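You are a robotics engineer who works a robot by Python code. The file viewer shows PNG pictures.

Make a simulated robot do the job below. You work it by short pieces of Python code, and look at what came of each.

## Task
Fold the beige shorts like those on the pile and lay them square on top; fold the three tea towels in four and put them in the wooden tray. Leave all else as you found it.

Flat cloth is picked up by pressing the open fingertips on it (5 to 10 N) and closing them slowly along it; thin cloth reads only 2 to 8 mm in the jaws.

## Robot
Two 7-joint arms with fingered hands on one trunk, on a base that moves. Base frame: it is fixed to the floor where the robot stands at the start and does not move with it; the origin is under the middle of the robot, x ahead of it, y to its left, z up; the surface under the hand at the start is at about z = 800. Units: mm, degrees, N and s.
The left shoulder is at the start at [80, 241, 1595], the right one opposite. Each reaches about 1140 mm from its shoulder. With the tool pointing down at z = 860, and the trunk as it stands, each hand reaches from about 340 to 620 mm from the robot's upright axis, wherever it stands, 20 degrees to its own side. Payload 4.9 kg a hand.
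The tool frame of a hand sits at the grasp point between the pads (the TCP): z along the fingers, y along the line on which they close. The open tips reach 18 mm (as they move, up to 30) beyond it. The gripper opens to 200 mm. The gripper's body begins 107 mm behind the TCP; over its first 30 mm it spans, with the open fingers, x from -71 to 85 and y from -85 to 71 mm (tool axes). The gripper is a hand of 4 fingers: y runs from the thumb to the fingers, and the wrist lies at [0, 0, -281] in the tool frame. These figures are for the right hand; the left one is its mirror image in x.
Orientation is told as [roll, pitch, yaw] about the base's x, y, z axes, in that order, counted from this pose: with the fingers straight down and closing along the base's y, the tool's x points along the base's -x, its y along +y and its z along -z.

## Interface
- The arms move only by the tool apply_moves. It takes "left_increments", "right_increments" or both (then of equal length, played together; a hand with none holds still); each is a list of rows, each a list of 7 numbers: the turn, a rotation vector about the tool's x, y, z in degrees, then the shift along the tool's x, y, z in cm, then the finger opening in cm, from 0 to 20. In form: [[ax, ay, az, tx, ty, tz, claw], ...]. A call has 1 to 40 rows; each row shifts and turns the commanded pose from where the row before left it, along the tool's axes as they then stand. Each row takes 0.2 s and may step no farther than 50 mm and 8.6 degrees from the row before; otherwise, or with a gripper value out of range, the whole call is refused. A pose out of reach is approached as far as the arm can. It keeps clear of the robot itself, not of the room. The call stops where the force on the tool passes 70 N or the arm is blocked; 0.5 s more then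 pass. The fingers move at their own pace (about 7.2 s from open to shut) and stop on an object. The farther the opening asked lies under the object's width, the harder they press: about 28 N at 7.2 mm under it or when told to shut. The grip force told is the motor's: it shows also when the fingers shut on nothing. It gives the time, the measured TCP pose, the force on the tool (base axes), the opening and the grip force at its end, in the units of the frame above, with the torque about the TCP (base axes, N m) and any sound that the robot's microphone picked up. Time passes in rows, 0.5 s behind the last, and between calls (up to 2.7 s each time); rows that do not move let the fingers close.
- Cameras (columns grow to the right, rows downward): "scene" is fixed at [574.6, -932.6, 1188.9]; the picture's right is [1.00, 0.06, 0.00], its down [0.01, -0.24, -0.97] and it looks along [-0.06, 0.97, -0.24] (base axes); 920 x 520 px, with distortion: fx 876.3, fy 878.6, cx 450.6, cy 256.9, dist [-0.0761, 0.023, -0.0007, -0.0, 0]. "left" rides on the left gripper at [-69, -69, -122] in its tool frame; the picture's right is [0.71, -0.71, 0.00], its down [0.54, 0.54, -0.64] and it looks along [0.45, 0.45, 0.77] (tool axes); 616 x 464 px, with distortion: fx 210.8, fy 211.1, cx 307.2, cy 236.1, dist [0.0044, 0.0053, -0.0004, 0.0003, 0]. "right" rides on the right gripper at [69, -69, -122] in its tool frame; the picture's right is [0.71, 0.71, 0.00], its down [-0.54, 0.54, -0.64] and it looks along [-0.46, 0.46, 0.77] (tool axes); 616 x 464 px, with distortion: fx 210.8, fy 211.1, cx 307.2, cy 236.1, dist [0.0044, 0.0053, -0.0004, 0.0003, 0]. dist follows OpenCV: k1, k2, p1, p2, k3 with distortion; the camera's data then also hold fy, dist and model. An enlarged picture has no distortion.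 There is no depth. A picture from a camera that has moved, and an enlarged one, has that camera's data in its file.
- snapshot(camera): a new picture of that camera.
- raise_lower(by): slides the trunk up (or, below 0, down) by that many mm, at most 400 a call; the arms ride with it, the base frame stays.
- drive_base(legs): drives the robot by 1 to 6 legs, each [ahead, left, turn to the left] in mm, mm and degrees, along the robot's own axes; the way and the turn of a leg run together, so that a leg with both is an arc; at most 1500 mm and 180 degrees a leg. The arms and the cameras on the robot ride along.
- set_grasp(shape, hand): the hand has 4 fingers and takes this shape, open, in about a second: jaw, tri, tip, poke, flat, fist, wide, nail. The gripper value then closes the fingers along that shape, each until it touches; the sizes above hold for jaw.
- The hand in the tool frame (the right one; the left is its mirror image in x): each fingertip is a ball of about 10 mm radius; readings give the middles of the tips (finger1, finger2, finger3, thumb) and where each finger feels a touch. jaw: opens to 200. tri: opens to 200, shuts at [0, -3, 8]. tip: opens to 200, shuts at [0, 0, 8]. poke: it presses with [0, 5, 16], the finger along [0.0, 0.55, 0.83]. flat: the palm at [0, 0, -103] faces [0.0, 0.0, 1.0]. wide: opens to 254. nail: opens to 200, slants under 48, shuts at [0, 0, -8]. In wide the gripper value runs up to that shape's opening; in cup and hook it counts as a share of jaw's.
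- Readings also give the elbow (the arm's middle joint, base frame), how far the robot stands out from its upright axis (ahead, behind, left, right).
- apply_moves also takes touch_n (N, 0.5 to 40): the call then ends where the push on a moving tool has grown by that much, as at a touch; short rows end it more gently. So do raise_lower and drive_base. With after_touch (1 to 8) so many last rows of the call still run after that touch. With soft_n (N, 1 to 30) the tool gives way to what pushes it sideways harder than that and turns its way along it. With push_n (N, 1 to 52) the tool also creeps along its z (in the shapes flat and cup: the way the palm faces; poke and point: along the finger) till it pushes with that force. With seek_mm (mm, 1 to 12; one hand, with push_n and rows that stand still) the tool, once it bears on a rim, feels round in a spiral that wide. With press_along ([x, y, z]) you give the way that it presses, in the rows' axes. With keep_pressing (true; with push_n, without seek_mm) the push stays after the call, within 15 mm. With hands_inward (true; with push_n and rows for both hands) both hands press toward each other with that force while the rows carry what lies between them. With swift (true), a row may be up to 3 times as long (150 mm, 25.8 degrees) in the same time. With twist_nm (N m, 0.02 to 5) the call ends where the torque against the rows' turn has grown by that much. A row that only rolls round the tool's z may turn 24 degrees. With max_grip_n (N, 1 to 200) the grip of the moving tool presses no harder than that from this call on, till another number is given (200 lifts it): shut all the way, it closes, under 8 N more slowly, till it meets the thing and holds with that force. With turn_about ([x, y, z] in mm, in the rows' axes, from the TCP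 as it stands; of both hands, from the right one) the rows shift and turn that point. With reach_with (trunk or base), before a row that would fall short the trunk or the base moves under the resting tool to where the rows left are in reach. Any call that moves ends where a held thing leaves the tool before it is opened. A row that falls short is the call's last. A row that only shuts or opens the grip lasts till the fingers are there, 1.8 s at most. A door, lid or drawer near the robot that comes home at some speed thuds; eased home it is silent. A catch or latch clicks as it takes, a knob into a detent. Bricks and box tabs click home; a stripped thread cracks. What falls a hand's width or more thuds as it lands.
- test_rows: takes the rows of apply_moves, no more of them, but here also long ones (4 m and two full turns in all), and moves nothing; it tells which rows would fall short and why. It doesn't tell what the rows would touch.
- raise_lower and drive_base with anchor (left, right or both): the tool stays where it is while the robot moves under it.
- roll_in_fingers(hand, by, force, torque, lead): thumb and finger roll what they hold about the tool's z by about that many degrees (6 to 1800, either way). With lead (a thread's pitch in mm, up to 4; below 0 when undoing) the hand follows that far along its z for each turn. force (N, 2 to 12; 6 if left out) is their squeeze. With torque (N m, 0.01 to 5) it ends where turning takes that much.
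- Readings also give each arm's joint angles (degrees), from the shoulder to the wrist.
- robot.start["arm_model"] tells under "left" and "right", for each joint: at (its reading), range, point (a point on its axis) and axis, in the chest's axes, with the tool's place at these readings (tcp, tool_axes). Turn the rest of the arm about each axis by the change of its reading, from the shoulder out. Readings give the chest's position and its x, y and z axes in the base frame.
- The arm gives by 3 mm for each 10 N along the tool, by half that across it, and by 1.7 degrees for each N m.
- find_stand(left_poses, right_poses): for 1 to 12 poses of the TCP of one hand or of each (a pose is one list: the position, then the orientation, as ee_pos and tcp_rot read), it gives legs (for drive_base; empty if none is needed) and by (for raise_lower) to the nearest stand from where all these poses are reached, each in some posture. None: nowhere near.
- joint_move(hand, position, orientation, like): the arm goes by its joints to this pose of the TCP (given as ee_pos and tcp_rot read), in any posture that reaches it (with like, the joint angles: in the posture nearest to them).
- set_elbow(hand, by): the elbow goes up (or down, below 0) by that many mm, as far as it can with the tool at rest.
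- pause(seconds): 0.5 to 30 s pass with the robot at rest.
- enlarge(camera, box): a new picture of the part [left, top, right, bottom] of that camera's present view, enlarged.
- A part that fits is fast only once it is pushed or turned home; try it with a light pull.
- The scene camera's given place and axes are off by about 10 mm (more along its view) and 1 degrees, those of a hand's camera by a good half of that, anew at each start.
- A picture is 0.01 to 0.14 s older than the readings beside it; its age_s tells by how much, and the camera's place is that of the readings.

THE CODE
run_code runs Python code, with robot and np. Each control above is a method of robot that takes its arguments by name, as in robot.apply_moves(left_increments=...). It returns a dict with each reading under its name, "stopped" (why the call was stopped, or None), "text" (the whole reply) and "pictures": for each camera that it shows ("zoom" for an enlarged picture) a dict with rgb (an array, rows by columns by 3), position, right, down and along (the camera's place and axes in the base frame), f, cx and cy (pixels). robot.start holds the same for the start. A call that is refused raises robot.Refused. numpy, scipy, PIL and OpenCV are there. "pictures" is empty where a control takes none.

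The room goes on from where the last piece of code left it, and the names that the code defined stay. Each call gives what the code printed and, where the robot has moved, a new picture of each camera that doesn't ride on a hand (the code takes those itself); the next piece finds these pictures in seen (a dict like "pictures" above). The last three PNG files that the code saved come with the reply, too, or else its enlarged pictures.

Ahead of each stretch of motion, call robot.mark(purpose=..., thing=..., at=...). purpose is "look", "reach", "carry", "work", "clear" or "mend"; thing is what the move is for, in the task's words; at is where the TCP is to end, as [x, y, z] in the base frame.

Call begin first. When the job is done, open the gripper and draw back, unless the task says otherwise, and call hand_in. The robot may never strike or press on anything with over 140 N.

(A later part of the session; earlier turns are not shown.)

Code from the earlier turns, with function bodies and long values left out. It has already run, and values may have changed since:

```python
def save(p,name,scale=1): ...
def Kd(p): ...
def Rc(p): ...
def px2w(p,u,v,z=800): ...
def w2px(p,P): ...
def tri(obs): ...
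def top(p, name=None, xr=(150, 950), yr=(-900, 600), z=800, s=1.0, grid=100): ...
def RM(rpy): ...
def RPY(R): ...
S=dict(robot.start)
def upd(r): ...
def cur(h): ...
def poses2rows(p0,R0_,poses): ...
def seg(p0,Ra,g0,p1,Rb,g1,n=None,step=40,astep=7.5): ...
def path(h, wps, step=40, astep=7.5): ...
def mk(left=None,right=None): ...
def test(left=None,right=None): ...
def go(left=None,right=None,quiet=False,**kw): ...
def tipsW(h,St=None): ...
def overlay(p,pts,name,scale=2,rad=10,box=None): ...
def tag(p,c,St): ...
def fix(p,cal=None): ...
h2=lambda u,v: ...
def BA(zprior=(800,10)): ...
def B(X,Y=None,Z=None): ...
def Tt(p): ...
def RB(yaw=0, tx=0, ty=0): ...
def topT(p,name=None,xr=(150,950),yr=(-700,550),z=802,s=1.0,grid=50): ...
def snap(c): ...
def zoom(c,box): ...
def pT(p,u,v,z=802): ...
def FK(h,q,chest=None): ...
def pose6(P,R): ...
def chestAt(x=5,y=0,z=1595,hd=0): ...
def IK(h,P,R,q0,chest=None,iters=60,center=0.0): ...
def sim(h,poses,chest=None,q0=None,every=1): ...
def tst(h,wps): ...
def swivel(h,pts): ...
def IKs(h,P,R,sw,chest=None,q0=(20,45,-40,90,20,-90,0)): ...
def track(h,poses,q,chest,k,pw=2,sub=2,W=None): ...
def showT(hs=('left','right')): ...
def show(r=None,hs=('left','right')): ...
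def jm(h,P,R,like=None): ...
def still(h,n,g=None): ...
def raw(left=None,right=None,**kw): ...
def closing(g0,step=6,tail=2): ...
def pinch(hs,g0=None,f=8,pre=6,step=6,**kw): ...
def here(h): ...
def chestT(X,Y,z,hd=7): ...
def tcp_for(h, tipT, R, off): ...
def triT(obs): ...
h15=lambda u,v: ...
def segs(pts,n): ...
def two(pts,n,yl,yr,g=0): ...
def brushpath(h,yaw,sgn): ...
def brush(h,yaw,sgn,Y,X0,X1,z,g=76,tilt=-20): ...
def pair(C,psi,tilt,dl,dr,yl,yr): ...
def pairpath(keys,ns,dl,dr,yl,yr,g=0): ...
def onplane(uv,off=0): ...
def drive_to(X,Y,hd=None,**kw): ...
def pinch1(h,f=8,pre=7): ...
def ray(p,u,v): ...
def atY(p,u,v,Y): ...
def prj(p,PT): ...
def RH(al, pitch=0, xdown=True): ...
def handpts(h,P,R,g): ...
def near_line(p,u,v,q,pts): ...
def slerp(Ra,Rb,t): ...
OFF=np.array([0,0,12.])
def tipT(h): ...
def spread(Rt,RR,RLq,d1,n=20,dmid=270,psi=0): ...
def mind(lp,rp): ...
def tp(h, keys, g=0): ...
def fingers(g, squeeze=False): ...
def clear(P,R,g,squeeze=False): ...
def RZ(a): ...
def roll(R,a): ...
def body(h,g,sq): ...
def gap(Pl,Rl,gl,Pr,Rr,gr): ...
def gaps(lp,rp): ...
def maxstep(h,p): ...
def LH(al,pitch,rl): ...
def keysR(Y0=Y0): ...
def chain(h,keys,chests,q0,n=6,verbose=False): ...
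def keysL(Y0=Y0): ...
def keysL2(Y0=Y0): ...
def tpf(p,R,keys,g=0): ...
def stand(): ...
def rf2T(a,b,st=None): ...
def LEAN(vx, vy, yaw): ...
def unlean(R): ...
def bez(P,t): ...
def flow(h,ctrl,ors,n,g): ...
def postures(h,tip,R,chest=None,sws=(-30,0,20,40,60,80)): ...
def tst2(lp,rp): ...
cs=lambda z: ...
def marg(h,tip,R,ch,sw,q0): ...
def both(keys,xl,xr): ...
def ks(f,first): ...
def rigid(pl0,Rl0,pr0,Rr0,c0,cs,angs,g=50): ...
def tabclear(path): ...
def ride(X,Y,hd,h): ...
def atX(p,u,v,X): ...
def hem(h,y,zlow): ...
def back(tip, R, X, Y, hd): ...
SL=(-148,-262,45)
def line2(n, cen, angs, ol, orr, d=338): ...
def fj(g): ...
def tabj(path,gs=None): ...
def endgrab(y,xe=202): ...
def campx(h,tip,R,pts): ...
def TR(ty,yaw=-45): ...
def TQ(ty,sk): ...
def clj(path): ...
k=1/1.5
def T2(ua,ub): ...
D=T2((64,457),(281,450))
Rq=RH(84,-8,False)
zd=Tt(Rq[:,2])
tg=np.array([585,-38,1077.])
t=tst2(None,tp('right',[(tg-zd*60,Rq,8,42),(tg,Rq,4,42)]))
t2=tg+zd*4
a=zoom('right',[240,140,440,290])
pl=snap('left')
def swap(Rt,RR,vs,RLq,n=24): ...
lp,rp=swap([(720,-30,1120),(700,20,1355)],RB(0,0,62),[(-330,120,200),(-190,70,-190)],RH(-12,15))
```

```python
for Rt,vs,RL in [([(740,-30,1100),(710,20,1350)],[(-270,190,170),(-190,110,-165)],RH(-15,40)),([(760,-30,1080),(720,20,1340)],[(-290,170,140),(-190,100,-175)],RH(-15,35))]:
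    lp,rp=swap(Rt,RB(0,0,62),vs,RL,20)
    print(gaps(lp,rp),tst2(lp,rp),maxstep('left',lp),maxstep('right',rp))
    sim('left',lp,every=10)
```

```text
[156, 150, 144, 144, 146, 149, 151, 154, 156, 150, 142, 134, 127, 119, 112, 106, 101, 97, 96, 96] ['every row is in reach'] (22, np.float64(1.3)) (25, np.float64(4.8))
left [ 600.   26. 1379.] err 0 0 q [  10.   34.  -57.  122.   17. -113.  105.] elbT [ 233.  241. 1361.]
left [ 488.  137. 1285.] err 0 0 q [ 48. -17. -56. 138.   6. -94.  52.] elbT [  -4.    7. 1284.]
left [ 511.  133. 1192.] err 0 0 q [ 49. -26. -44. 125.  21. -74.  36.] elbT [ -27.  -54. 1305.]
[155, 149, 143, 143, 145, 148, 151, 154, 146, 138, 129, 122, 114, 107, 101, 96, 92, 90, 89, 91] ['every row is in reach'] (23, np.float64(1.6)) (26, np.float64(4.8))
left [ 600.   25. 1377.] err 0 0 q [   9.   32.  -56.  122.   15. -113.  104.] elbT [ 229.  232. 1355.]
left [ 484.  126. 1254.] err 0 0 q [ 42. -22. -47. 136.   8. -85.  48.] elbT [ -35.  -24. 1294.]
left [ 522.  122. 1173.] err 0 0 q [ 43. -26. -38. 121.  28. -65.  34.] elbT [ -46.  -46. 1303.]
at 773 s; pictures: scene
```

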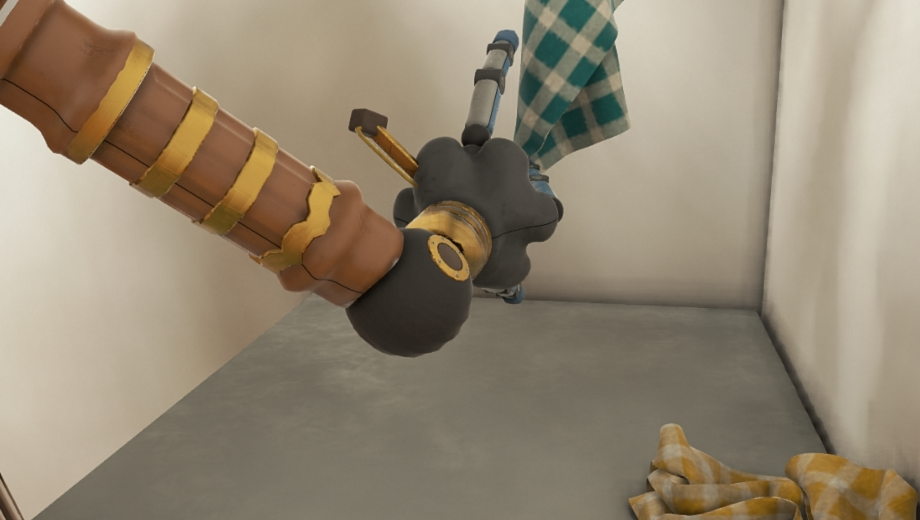

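```python
lp,rp=swap([(740,-30,1100),(710,20,1350)],RB(0,0,62),[(-270,190,170),(-190,110,-165)],RH(-15,40),20)
robot.mark(purpose='work',thing='green tea towel',at=list(map(float,B(710,20,1350))))
go(lp,rp,quiet=True);showT();print(S['right_fingertips'])
pr=snap('right');save(pr,'r.png',2);pl=snap('left');save(pl,'l.png',2)
```

```text
t 777.0 stopped: stopped in row 7 (left hand): the arm was blocked; the commanded pose is now the measured one baseT [  19.3 -130.5] 25.0 chest z 1719.6
  left [ 538.1   84.5 1341.6] [  9.5 -32.7 -21.3] F [-0.2, -0.4, -0.8] w 18.0 gf 27.6 elb [ 166.  426. 1442.] q [ 42.  52. -96. 134.  29. -92. 128.]
  right [ 658.   -39.5 1108.5] [88.6 64.9  0.1] F [-2.9, -0.7, 2.7] w 0.0 gf 27.6 elb [ 343. -481. 1328.] q [  83.   30. -103.   67.  136.  -64.  -54.]
[[116.4, 0.5, 6.9], [-0.3, 9.5, 14.1], [-122.1, -0.7, 4.5], [0.0, -5.3, 9.0]]
at 778 s; pictures: scene, r.png, l.png
```

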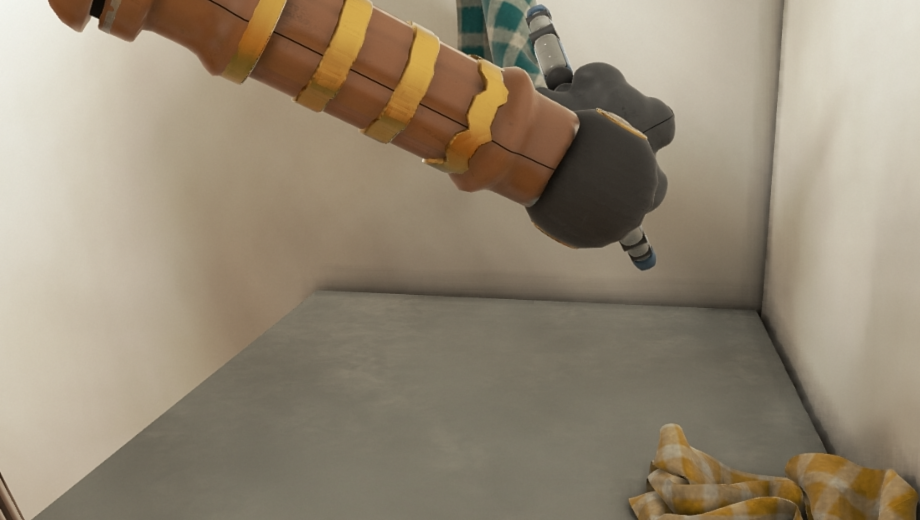

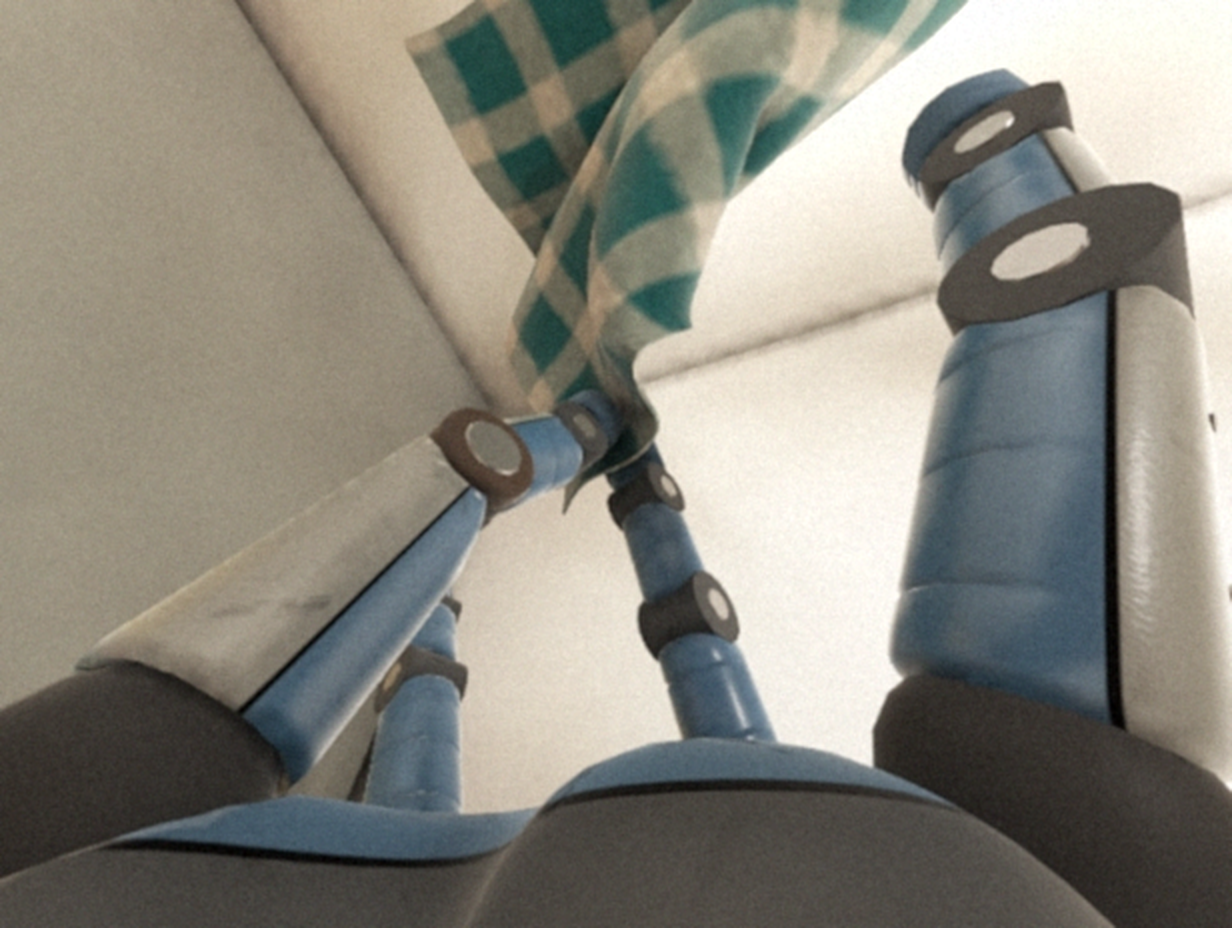

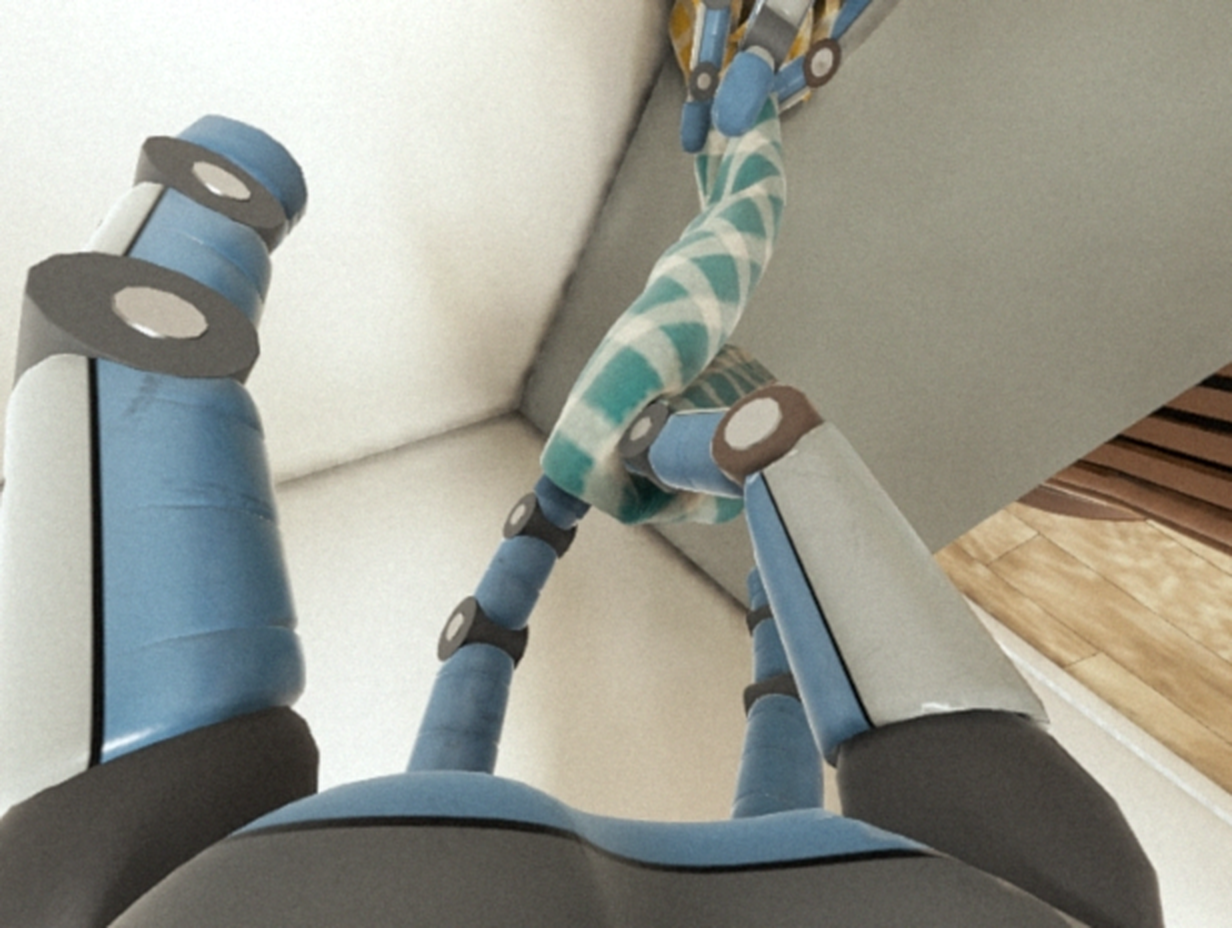

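```python
print(S['text'][:900])
robot.mark(purpose='carry',thing='green tea towel',at=list(map(float,B(417,52,1110))))
drive_to(*SL)
print(S['right_fingertips'])
pr=snap('right');save(pr,'r.png',2)
```

```text
time: 0.0
left_ee_pos: [388.3, 308.7, 999.8]
left_tcp_rot: [0.1, 0.2, -0.1]
left_contact_force: [0.0, 0.0, 0.0]
left_wrist_torque: [0.0, 0.0, 0.0]
left_grip_width: 199.9
left_gripper_force: 0.2
left_shape: jaw
left_fingertips: [[-110.3, 0.4, 8.8], [0.1, 110.5, 8.3], [110.5, -0.3, 8.4], [0.3, -110.2, 8.4]]
left_joint angles: [93.0, -37.7, -52.9, 129.6, -30.0, -102.6, 36.0]
left_elbow: [126.0, -10.0, 1226.0]
right_ee_pos: [668.3, -110.3, 1020.5]
right_tcp_rot: [0.0, 0.1, 0.0]
right_contact_force: [0.0, 0.0, 0.0]
right_wrist_torque: [0.0, 0.0, 0.0]
right_grip_width: 199.9
right_gripper_force: 0.2
right_shape: jaw
right_fingertips: [[109.4, -0.4, 7.4], [0.2, 109.0, 7.9], [-109.3, 0.2, 8.5], [-0.8, -109.3, 7.9]]
right_joint angles: [35.7, 44.6, -80.0, 90.2, 44.1, -97.1, -42.7]
right_elbow: [363.0, -394.0, 1282.0]
trunk travel left (down, up): [-613.0, 227.0]
robot x, y, heading: [5.7, 1.5, 0.
t 780.2 stopped: None baseT [-149.1 -270.4] 45.1 chest z 1719.6
  left [ 263.1  116.1 1342. ] [  9.6 -32.7  -1.2] F [0.1, 0.2, -1.2] w 18.0 gf 28.0 elb [-202.  311. 1442.] q [ 42.  52. -96. 134.  29. -92. 128.]
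  right [ 418.3   41.1 1109.2] [88.7 64.9 20.2] F [-3.0, -1.5, 1.9] w 0.0 gf 27.7 elb [ 276. -480. 1328.] q [  83.   30. -103.   67.  136.  -64.  -54.]
[[116.4, 0.5, 6.9], [-0.3, 10.2, 12.9], [-122.1, -0.7, 4.5], [-0.2, -4.5, 8.7]]
at 780 s; pictures: scene, r.png
```

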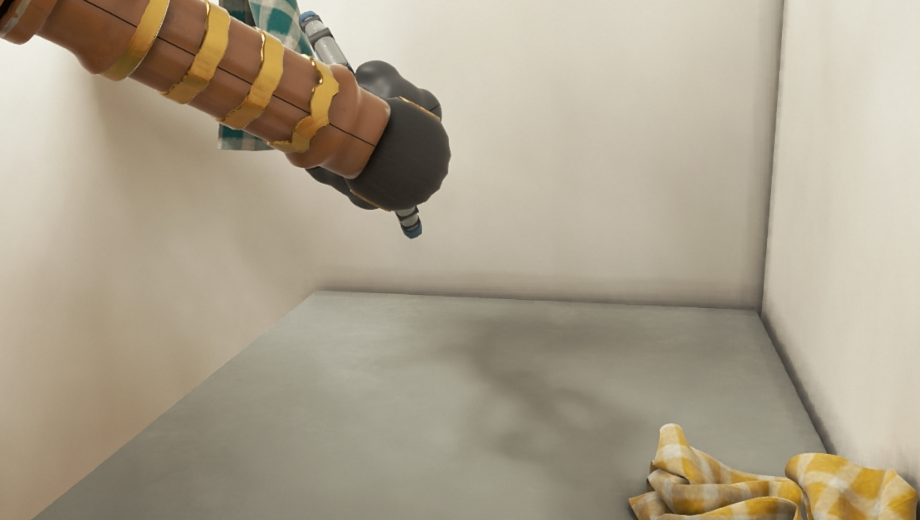

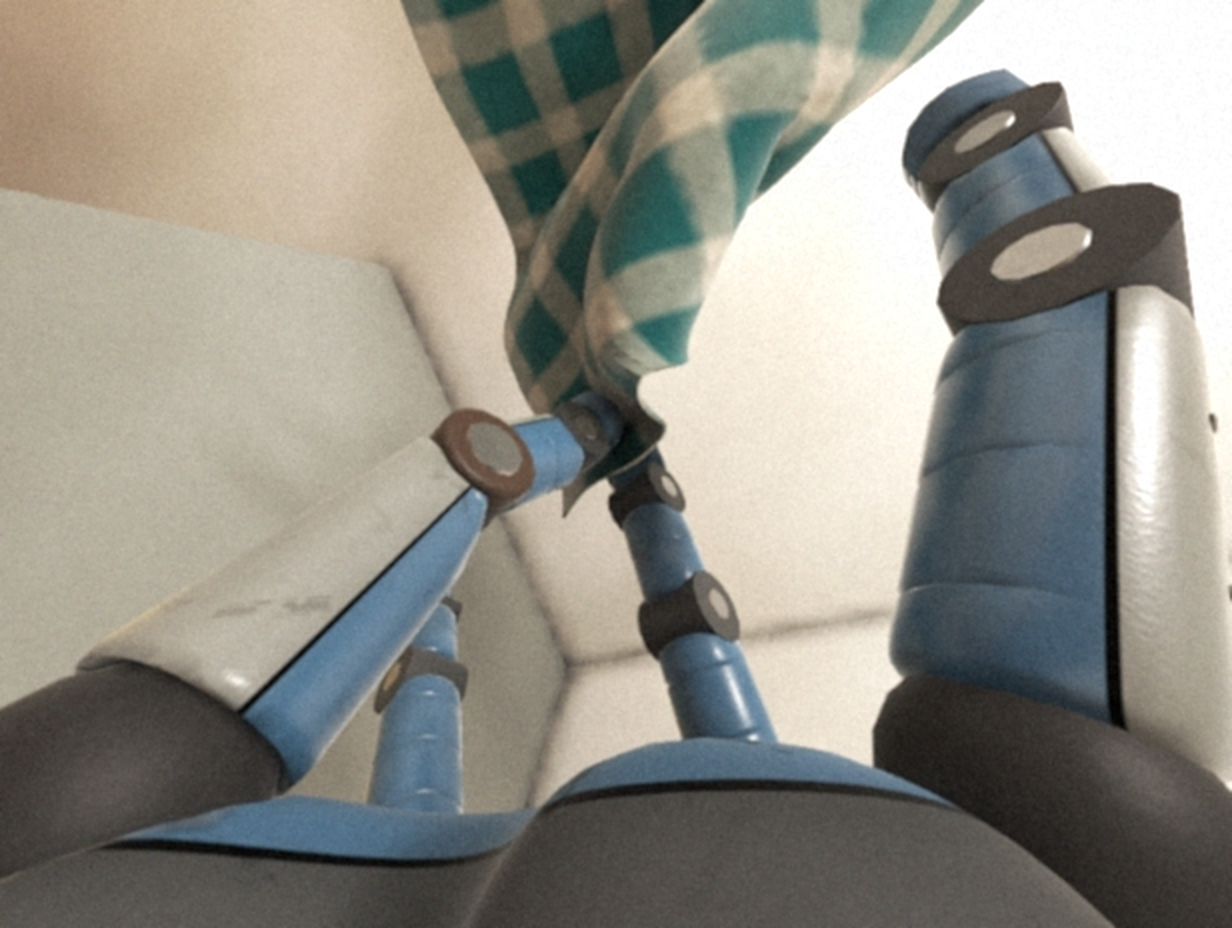

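```python
lp,rp=swap([(560,40,1150),(540,50,1385)],RB(0,0,62),[(-270,90,70),(-190,80,-180)],RH(0,40),16)
t=tst2(lp,rp);print(gaps(lp,rp),t,maxstep('left',lp),maxstep('right',rp))
sim('left',lp,every=8);sim('right',rp,every=8)
if t==['every row is in reach']:
    robot.mark(purpose='work',thing='green tea towel',at=list(map(float,B(540,50,1385))))
    go(lp,rp,quiet=True);showT();print(S['right_fingertips'])
    pr=snap('right');save(pr,'r.png',2);pl=snap('left');save(pl,'l.png',2)
```

```text
[147, 148, 149, 151, 146, 138, 129, 120, 112, 104, 97, 92, 90, 90, 92, 95] ['every row is in reach'] (17, np.float64(1.2)) (29, np.float64(4.2))
left [ 262.  119. 1333.] err 0 0 q [ 44.  52. -97. 134.  28. -89. 127.] elbT [-216.  307. 1438.]
left [ 261.  140. 1249.] err 0 0 q [  60.   48. -113.  128.   21.  -65.  121.] elbT [-309.  281. 1409.]
left [ 340.  130. 1212.] err 0 0 q [  55.   43. -110.  115.   19.  -50.  118.] elbT [-270.  256. 1382.]
right [ 436.   40. 1116.] err 0 0 q [  81.   32. -101.   67.  135.  -63.  -56.] elbT [ 288. -482. 1335.]
right [ 528.   34. 1220.] err 0 0 q [  84.   47. -102.   89.  119.  -45.  -54.] elbT [ 355. -550. 1408.]
right [ 540.   39. 1391.] err 0 0 q [  82.   74. -106.  115.   88.  -23.  -22.] elbT [ 443. -607. 1584.]
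t 787.3 stopped: None baseT [-148.8 -270.2] 45.1 chest z 1719.2
  left [ 341.4  131.4 1210.7] [ -0.5 -50.    0.4] F [1.1, -1.1, -2.2] w 18.0 gf 28.3 elb [-273.  256. 1379.] q [  56.   42. -110.  116.   18.  -50.  118.]
  right [ 542.2   39.9 1389. ] [62.1  0.1  0.2] F [-3.2, -2.6, 1.3] w 0.0 gf 28.5 elb [ 439. -610. 1576.] q [  83.   73. -105.  116.   87.  -24.  -22.]
[[116.4, 0.5, 6.9], [0.7, 11.6, 14.0], [-122.1, -0.7, 4.5], [-0.3, -3.3, 9.6]]
at 788 s; pictures: scene, r.png, l.png
```

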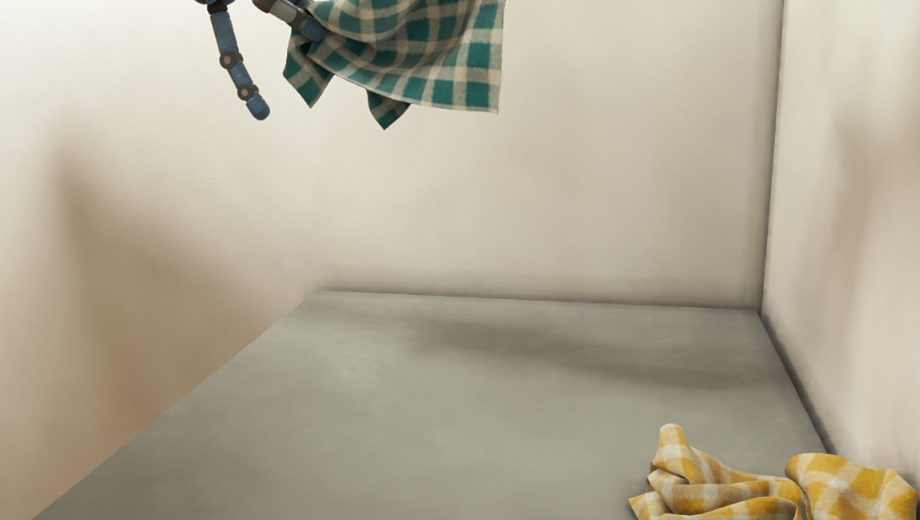

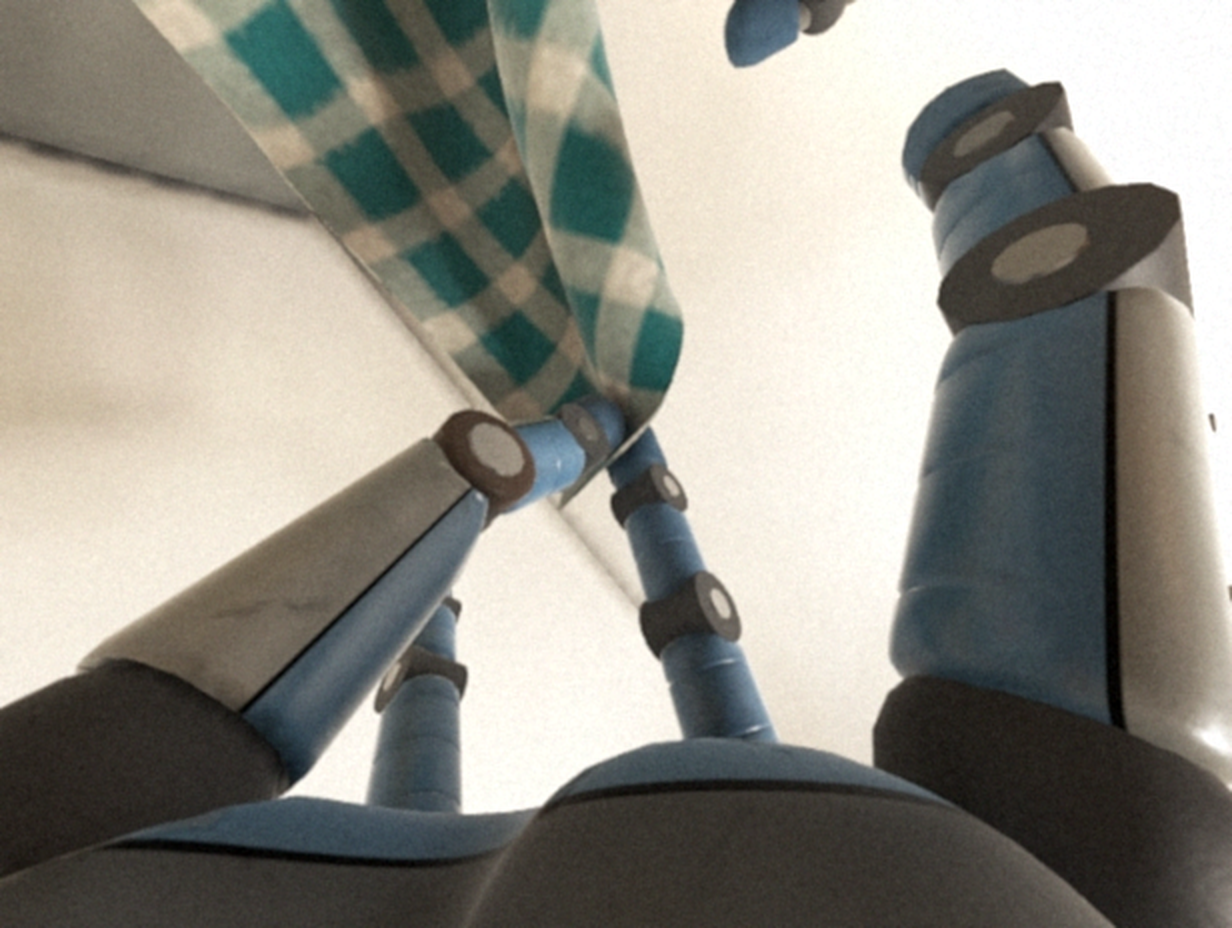

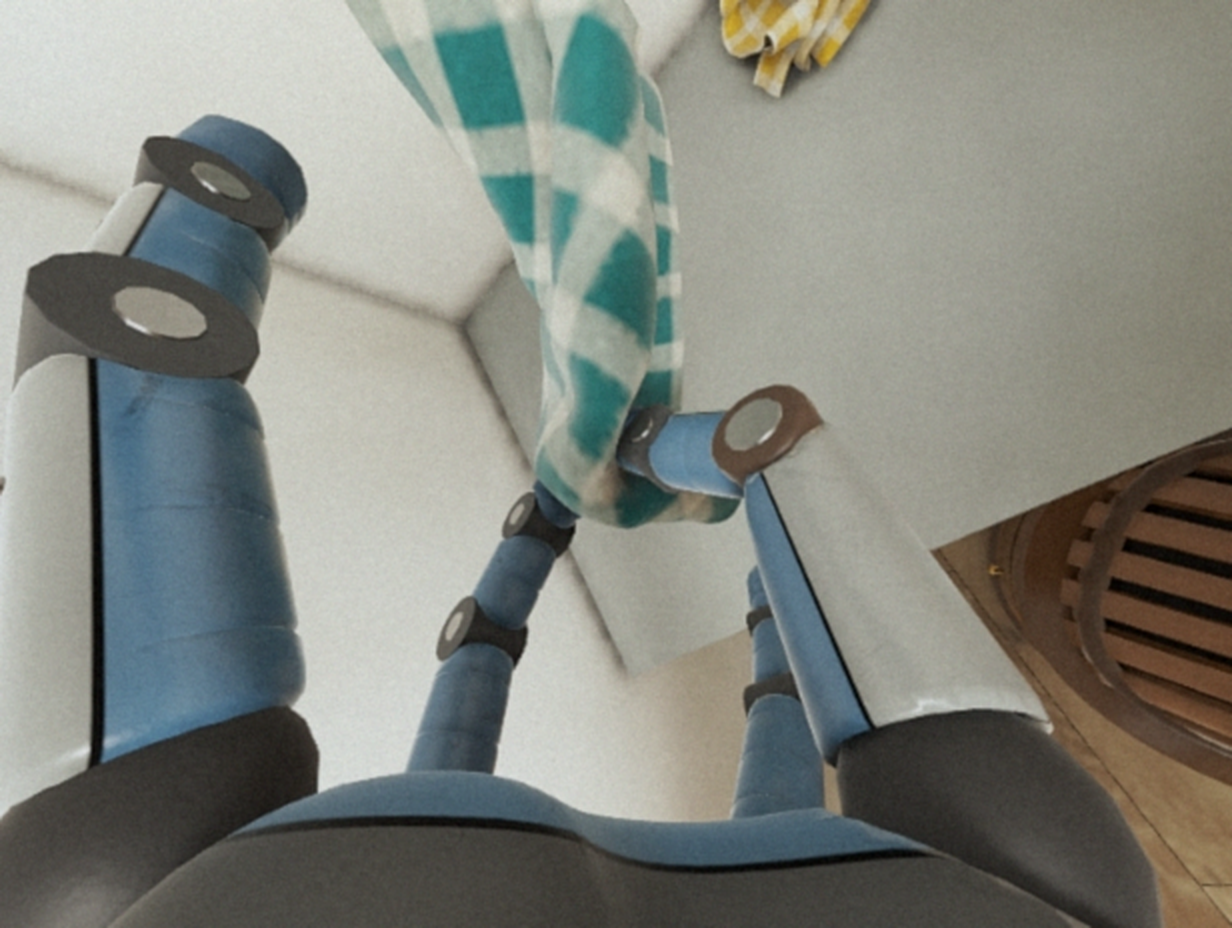

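```python
robot.mark(purpose='reach',thing='second corner of the green tea towel',at=list(map(float,B(330,140,1050))))
p0=tipT('left');R0_=cur('left')[1]
lp=tp('left',[(p0,R0_,2,55),((310,135,1185),RH(-3,32),3,55),((330,140,1050),RH(-10,3),8,45)])
t=tst2(lp,None);print(t)
if t==['every row is in reach']:
    go(lp,None,quiet=True);showT();print(S['right_fingertips'])
    pr=snap('right');save(pr,'r.png',2);pl=snap('left');save(pl,'l.png',2)
```

```text
['every row is in reach']
t 791.9 stopped: None baseT [-148.8 -270.2] 45.1 chest z 1719.9
  left [ 318.1  142.8 1051.1] [  4.8 -86.9 -14.9] F [0.7, -2.6, -2.2] w 45.9 gf 0.1 elb [-290.  158. 1317.] q [  65.   28. -120.   70.    5.   31.  110.]
  right [ 541.1   39.4 1389.6] [62.1  0.1  0.2] F [-3.0, -1.0, 1.7] w 0.0 gf 27.9 elb [ 439. -610. 1576.] q [  83.   73. -105.  116.   87.  -24.  -22.]
[[116.4, 0.5, 6.9], [0.7, 11.6, 14.0], [-122.1, -0.7, 4.5], [-0.3, -3.3, 9.6]]
at 793 s; pictures: scene, r.png, l.png
```

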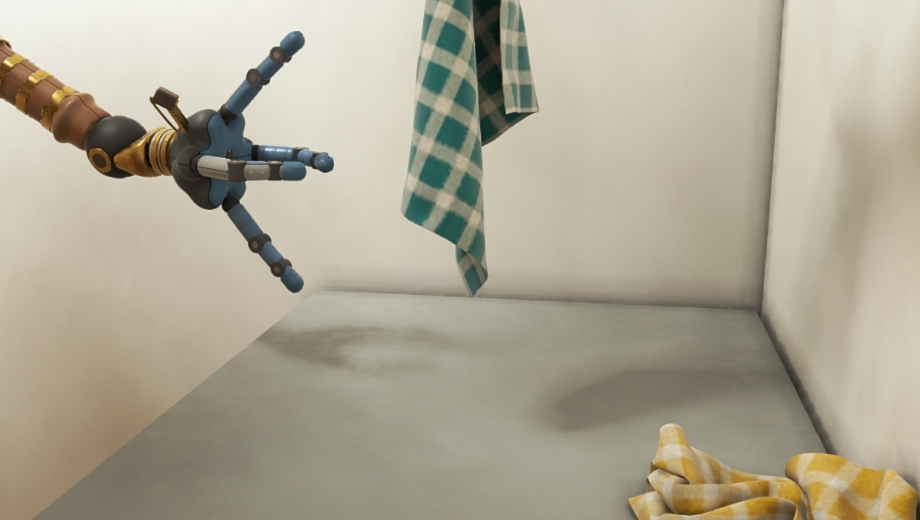

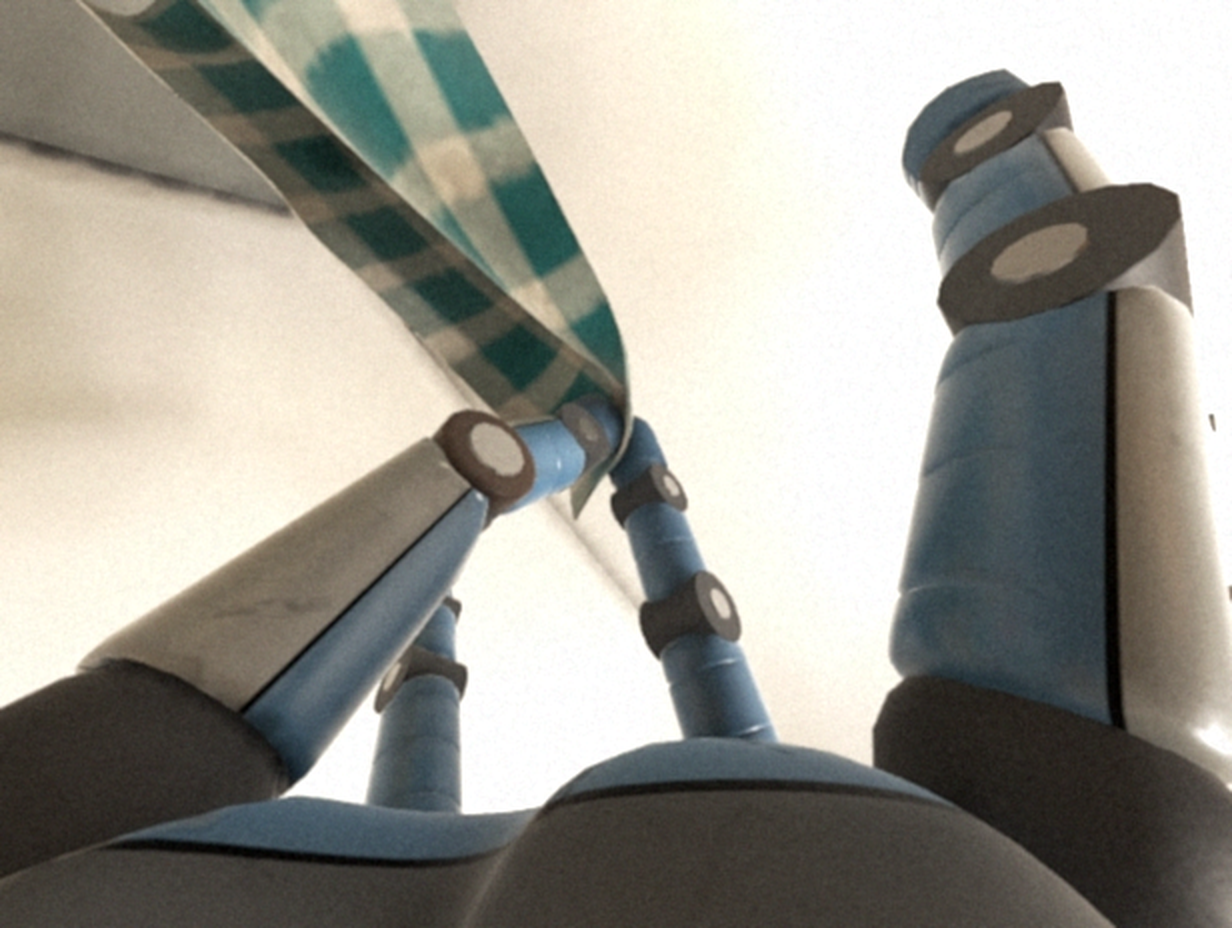

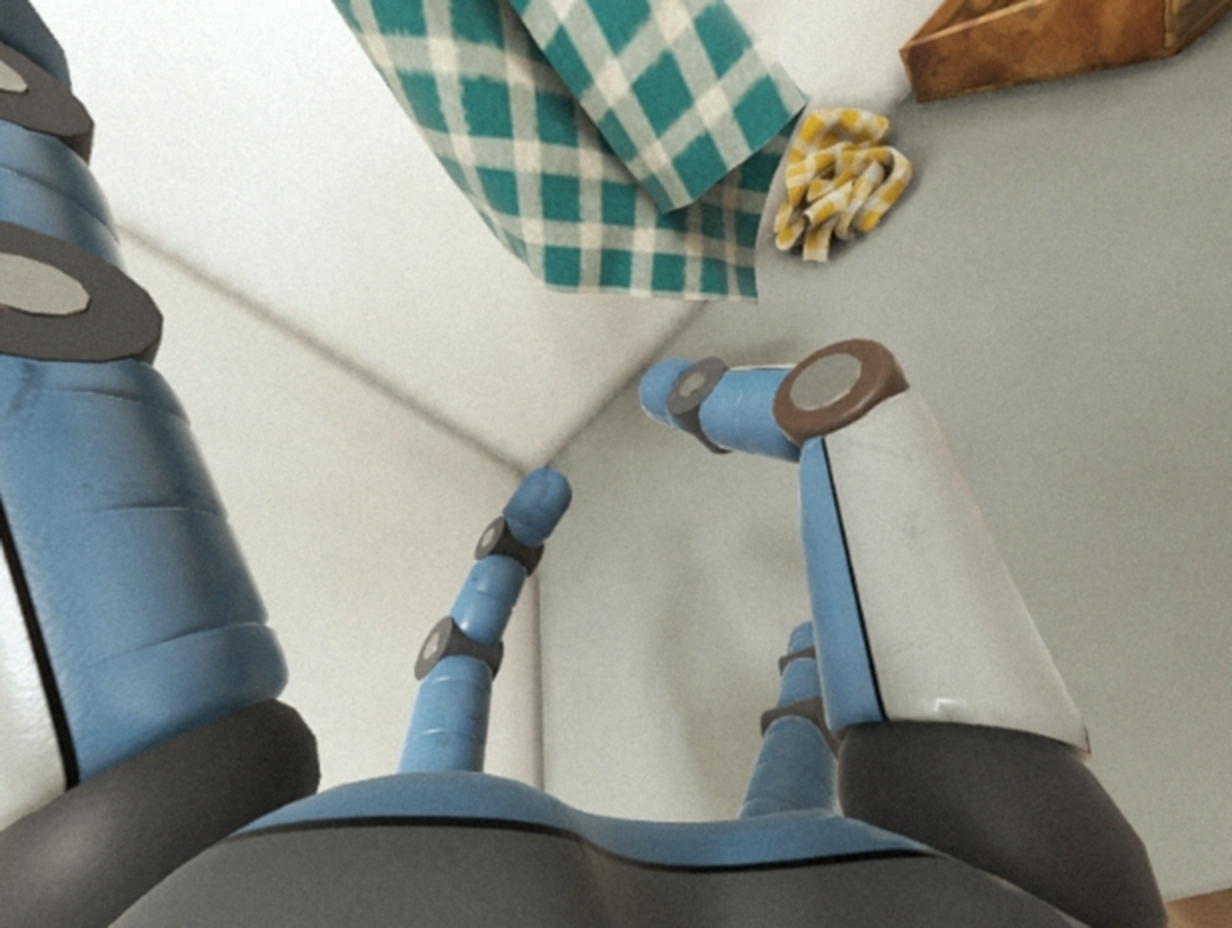

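```python
a=zoom('left',[220,0,440,165]);save(a,'z1.png',1.5)
b=zoom('scene',[260,80,660,306]);save(b,'z2.png')
```

```text
at 796 s; pictures: z1.png, z2.png
```

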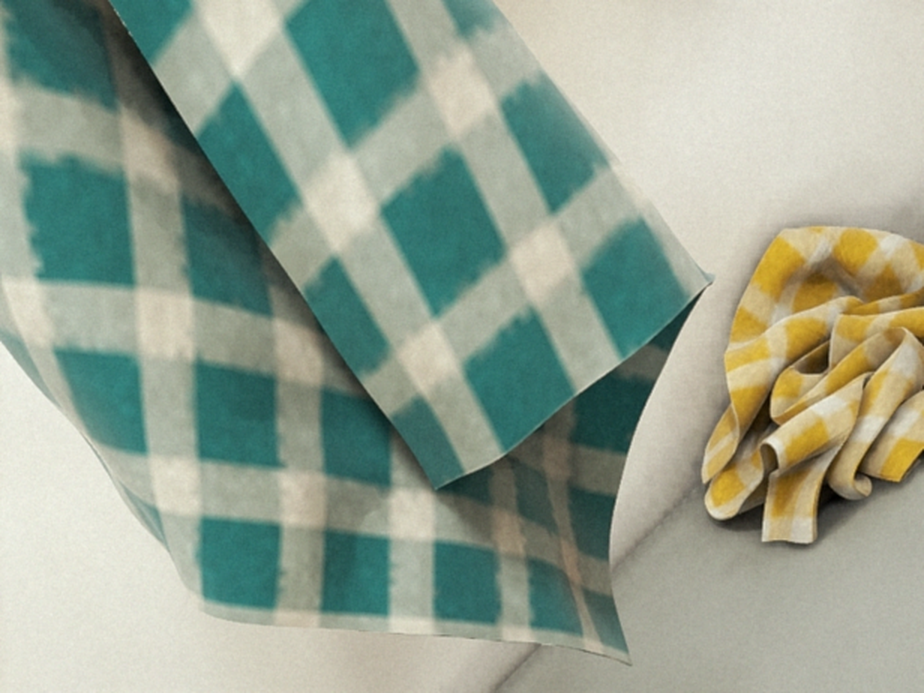

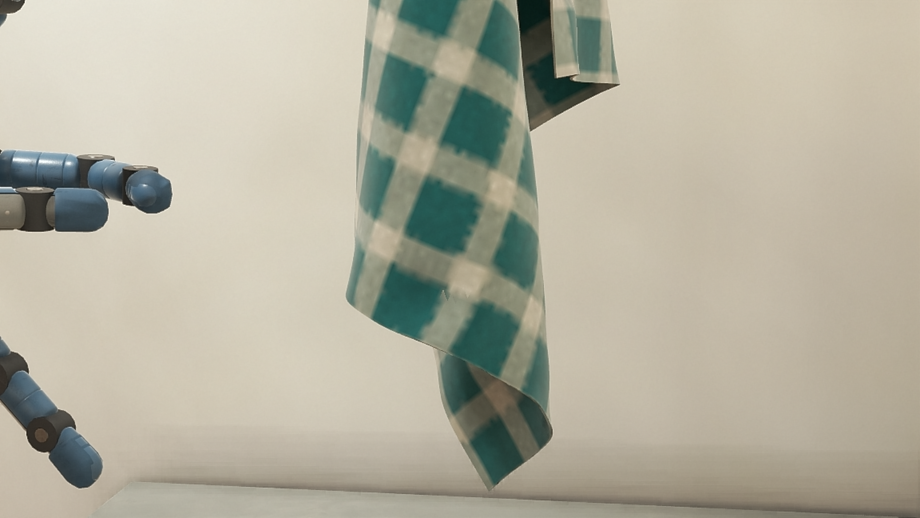

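```python
H=tipT('right');print(H)
for nm,ua,ub in [('s1',(482,465),(362,312)),('s2',(598,380),(438,346)),('s3',(700,288),(512,385)),('x11',(430,360),(380,243)),('x21',(540,268),(463,280)),('x12',(335,200),(372,130)),('x22',(455,95),(416,155)),('B',(630,663),(490,490)),('A?',(437,490),(346,296))]:
    print(nm,end=' ');T2(ua,ub)
for X in (470,480,490,500,510):
    p=atX(a,437*k,490*k,X);print(p.round(),np.round(prj(b,p)),round(np.linalg.norm(p-H)))
```

```text
[ 541.1   50.  1384. ]
s1 [ 481.   50. 1029.] [16.4 16.4] 360
s2 [ 523.    3. 1016.] [8.3 8.3] 371
s3 [ 561.  -47. 1006.] [2.3 2.3] 391
x11 [ 489.   44. 1060.] [13.7 13.7] 328
x21 [ 535.   -4. 1048.] [9.8 9.8] 340
x12 [ 484.   41. 1107.] [8.9 8.9] 283
x22 [ 513.   -2. 1100.] [7.5 7.5] 290
B [536.  50. 932.] [2.1 2.1] 452
A? [ 470.   65. 1035.] [18. 18.] 356
[ 470.   69. 1053.] [359. 220.] 339
[ 480.   68. 1051.] [380. 226.] 339
[ 490.   68. 1048.] [400. 231.] 340
[ 500.   67. 1046.] [421. 237.] 341
[ 510.   66. 1043.] [442. 243.] 342
at 796 s; pictures: none, as the robot has not moved
```

```python
for nm,ua,ub in [('s2',(598,380),(362,312)),('s3',(700,288),(438,346)),('x21',(540,268),(380,243)),('x22',(455,95),(372,130)),('x22b',(455,95),(416,155)),('x12',(335,200),(380,243))]:
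    print(nm,end=' ');T2(ua,ub)
a=zoom('left',[220,0,440,165]);save(a,'z1.png',1.5)
b=zoom('scene',[260,80,660,306]);save(b,'z2.png')
```

```text
s2 [ 487.   13. 1027.] [7.5 7.5] 363
s3 [ 527.  -34. 1017.] [1.2 1.2] 377
x21 [ 495.    8. 1059.] [6.7 6.7] 331
x22 [ 492.    5. 1105.] [3.1 3.1] 287
x22b [ 513.   -2. 1100.] [7.5 7.5] 290
x12 [ 490.   35. 1082.] [34. 34.] 307
at 799 s; pictures: z1.png, z2.png
```

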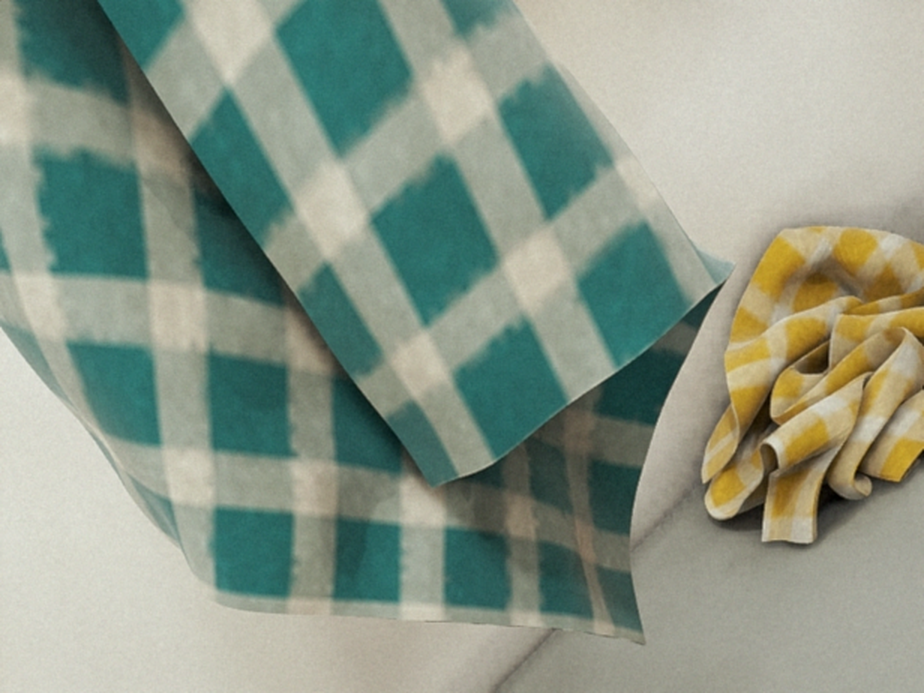

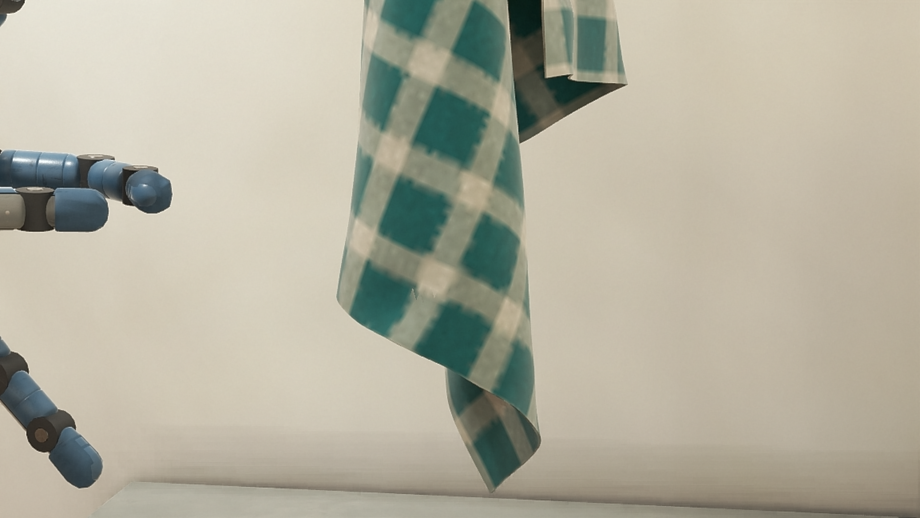

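```python
n=14
def ease(h,tip,R,n,g):
    p=tipT(h);Q=cur(h)[1];out=[]
    for i in range(1,n+1):
        t=(1-np.cos(np.pi*i/n))/2;Ri=slerp(Q,R,t);out.append((B(p+(np.array(tip,float)-p)*t)-Ri@OFF,Ri,g))
    return out
rp=ease('right',(490,30,1400),RZ(30)@RB(0,0,62),n,0)
lp=ease('left',(315,85,1085),RH(-35,0),n,42)
t=tst2(lp,rp);print(t,gaps(lp,rp)[-1])
if t==['every row is in reach']:
    go(lp,rp,quiet=True);showT();print(S['right_fingertips'])
```

```text
['every row is in reach'] 218
t 801.9 stopped: None baseT [-148.8 -270.2] 45.1 chest z 1720.3
  left [ 305.5   92.5 1084.1] [-81.8 -89.7  47.1] F [2.0, -2.9, -0.9] w 42.1 gf 0.0 elb [-233.  240. 1369.] q [  47.   41. -122.   65.    3.   48.  122.]
  right [ 496.1   21.6 1405.2] [62.  -0.2 29.7] F [-1.6, -2.9, 1.3] w 0.0 gf 27.9 elb [ 442. -574. 1539.] q [ 79.  66. -94. 105. 119. -56. -66.]
[[116.4, 0.5, 6.9], [0.4, 10.8, 12.9], [-122.1, -0.7, 4.5], [-0.3, -3.3, 9.6]]
at 802 s; pictures: scene
```

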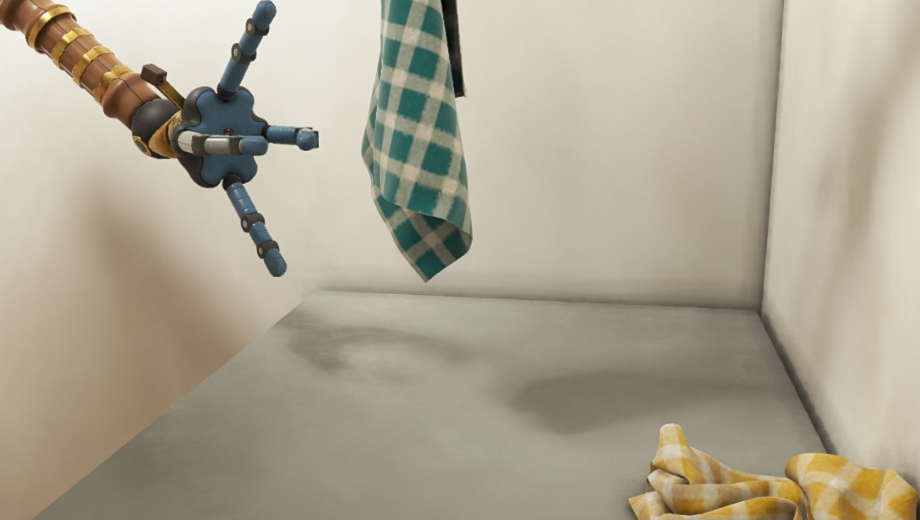

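```python
a=zoom('left',[220,40,440,205]);save(a,'z1.png',1.5)
b=zoom('scene',[230,60,630,286]);save(b,'z2.png')
```

```text
at 803 s; pictures: z1.png, z2.png
```

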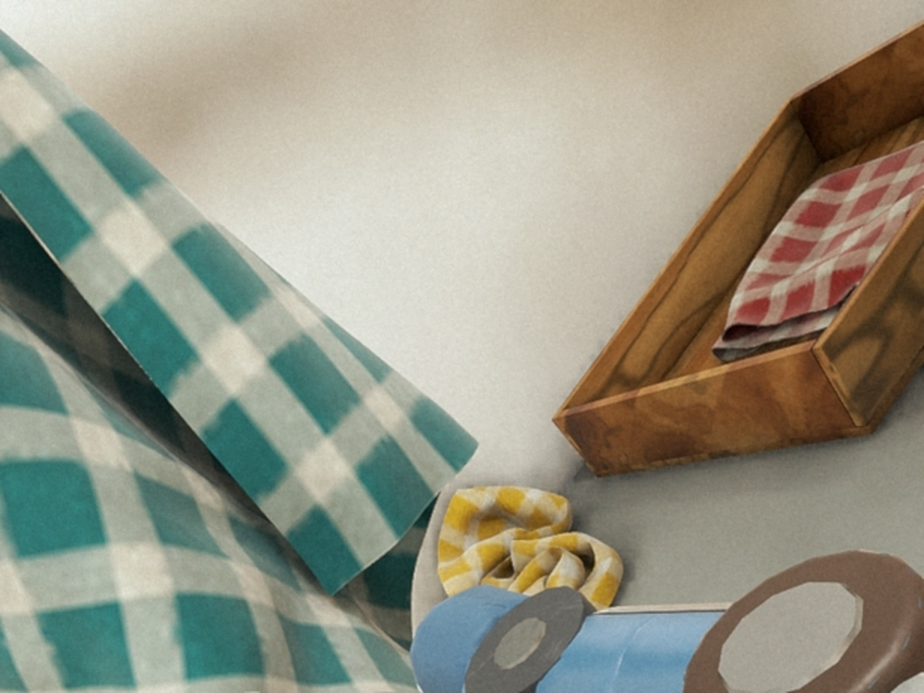

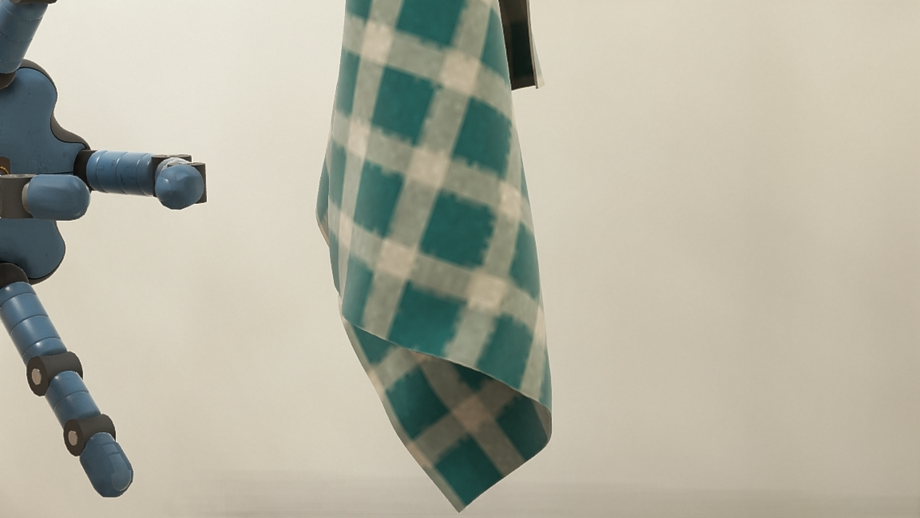

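```python
upd(robot.pause(seconds=6))
a=zoom('left',[200,60,420,225]);save(a,'z1.png',1.5)
b=zoom('scene',[230,60,630,286]);save(b,'z2.png')
```

```text
at 809 s; pictures: scene, z1.png, z2.png
```

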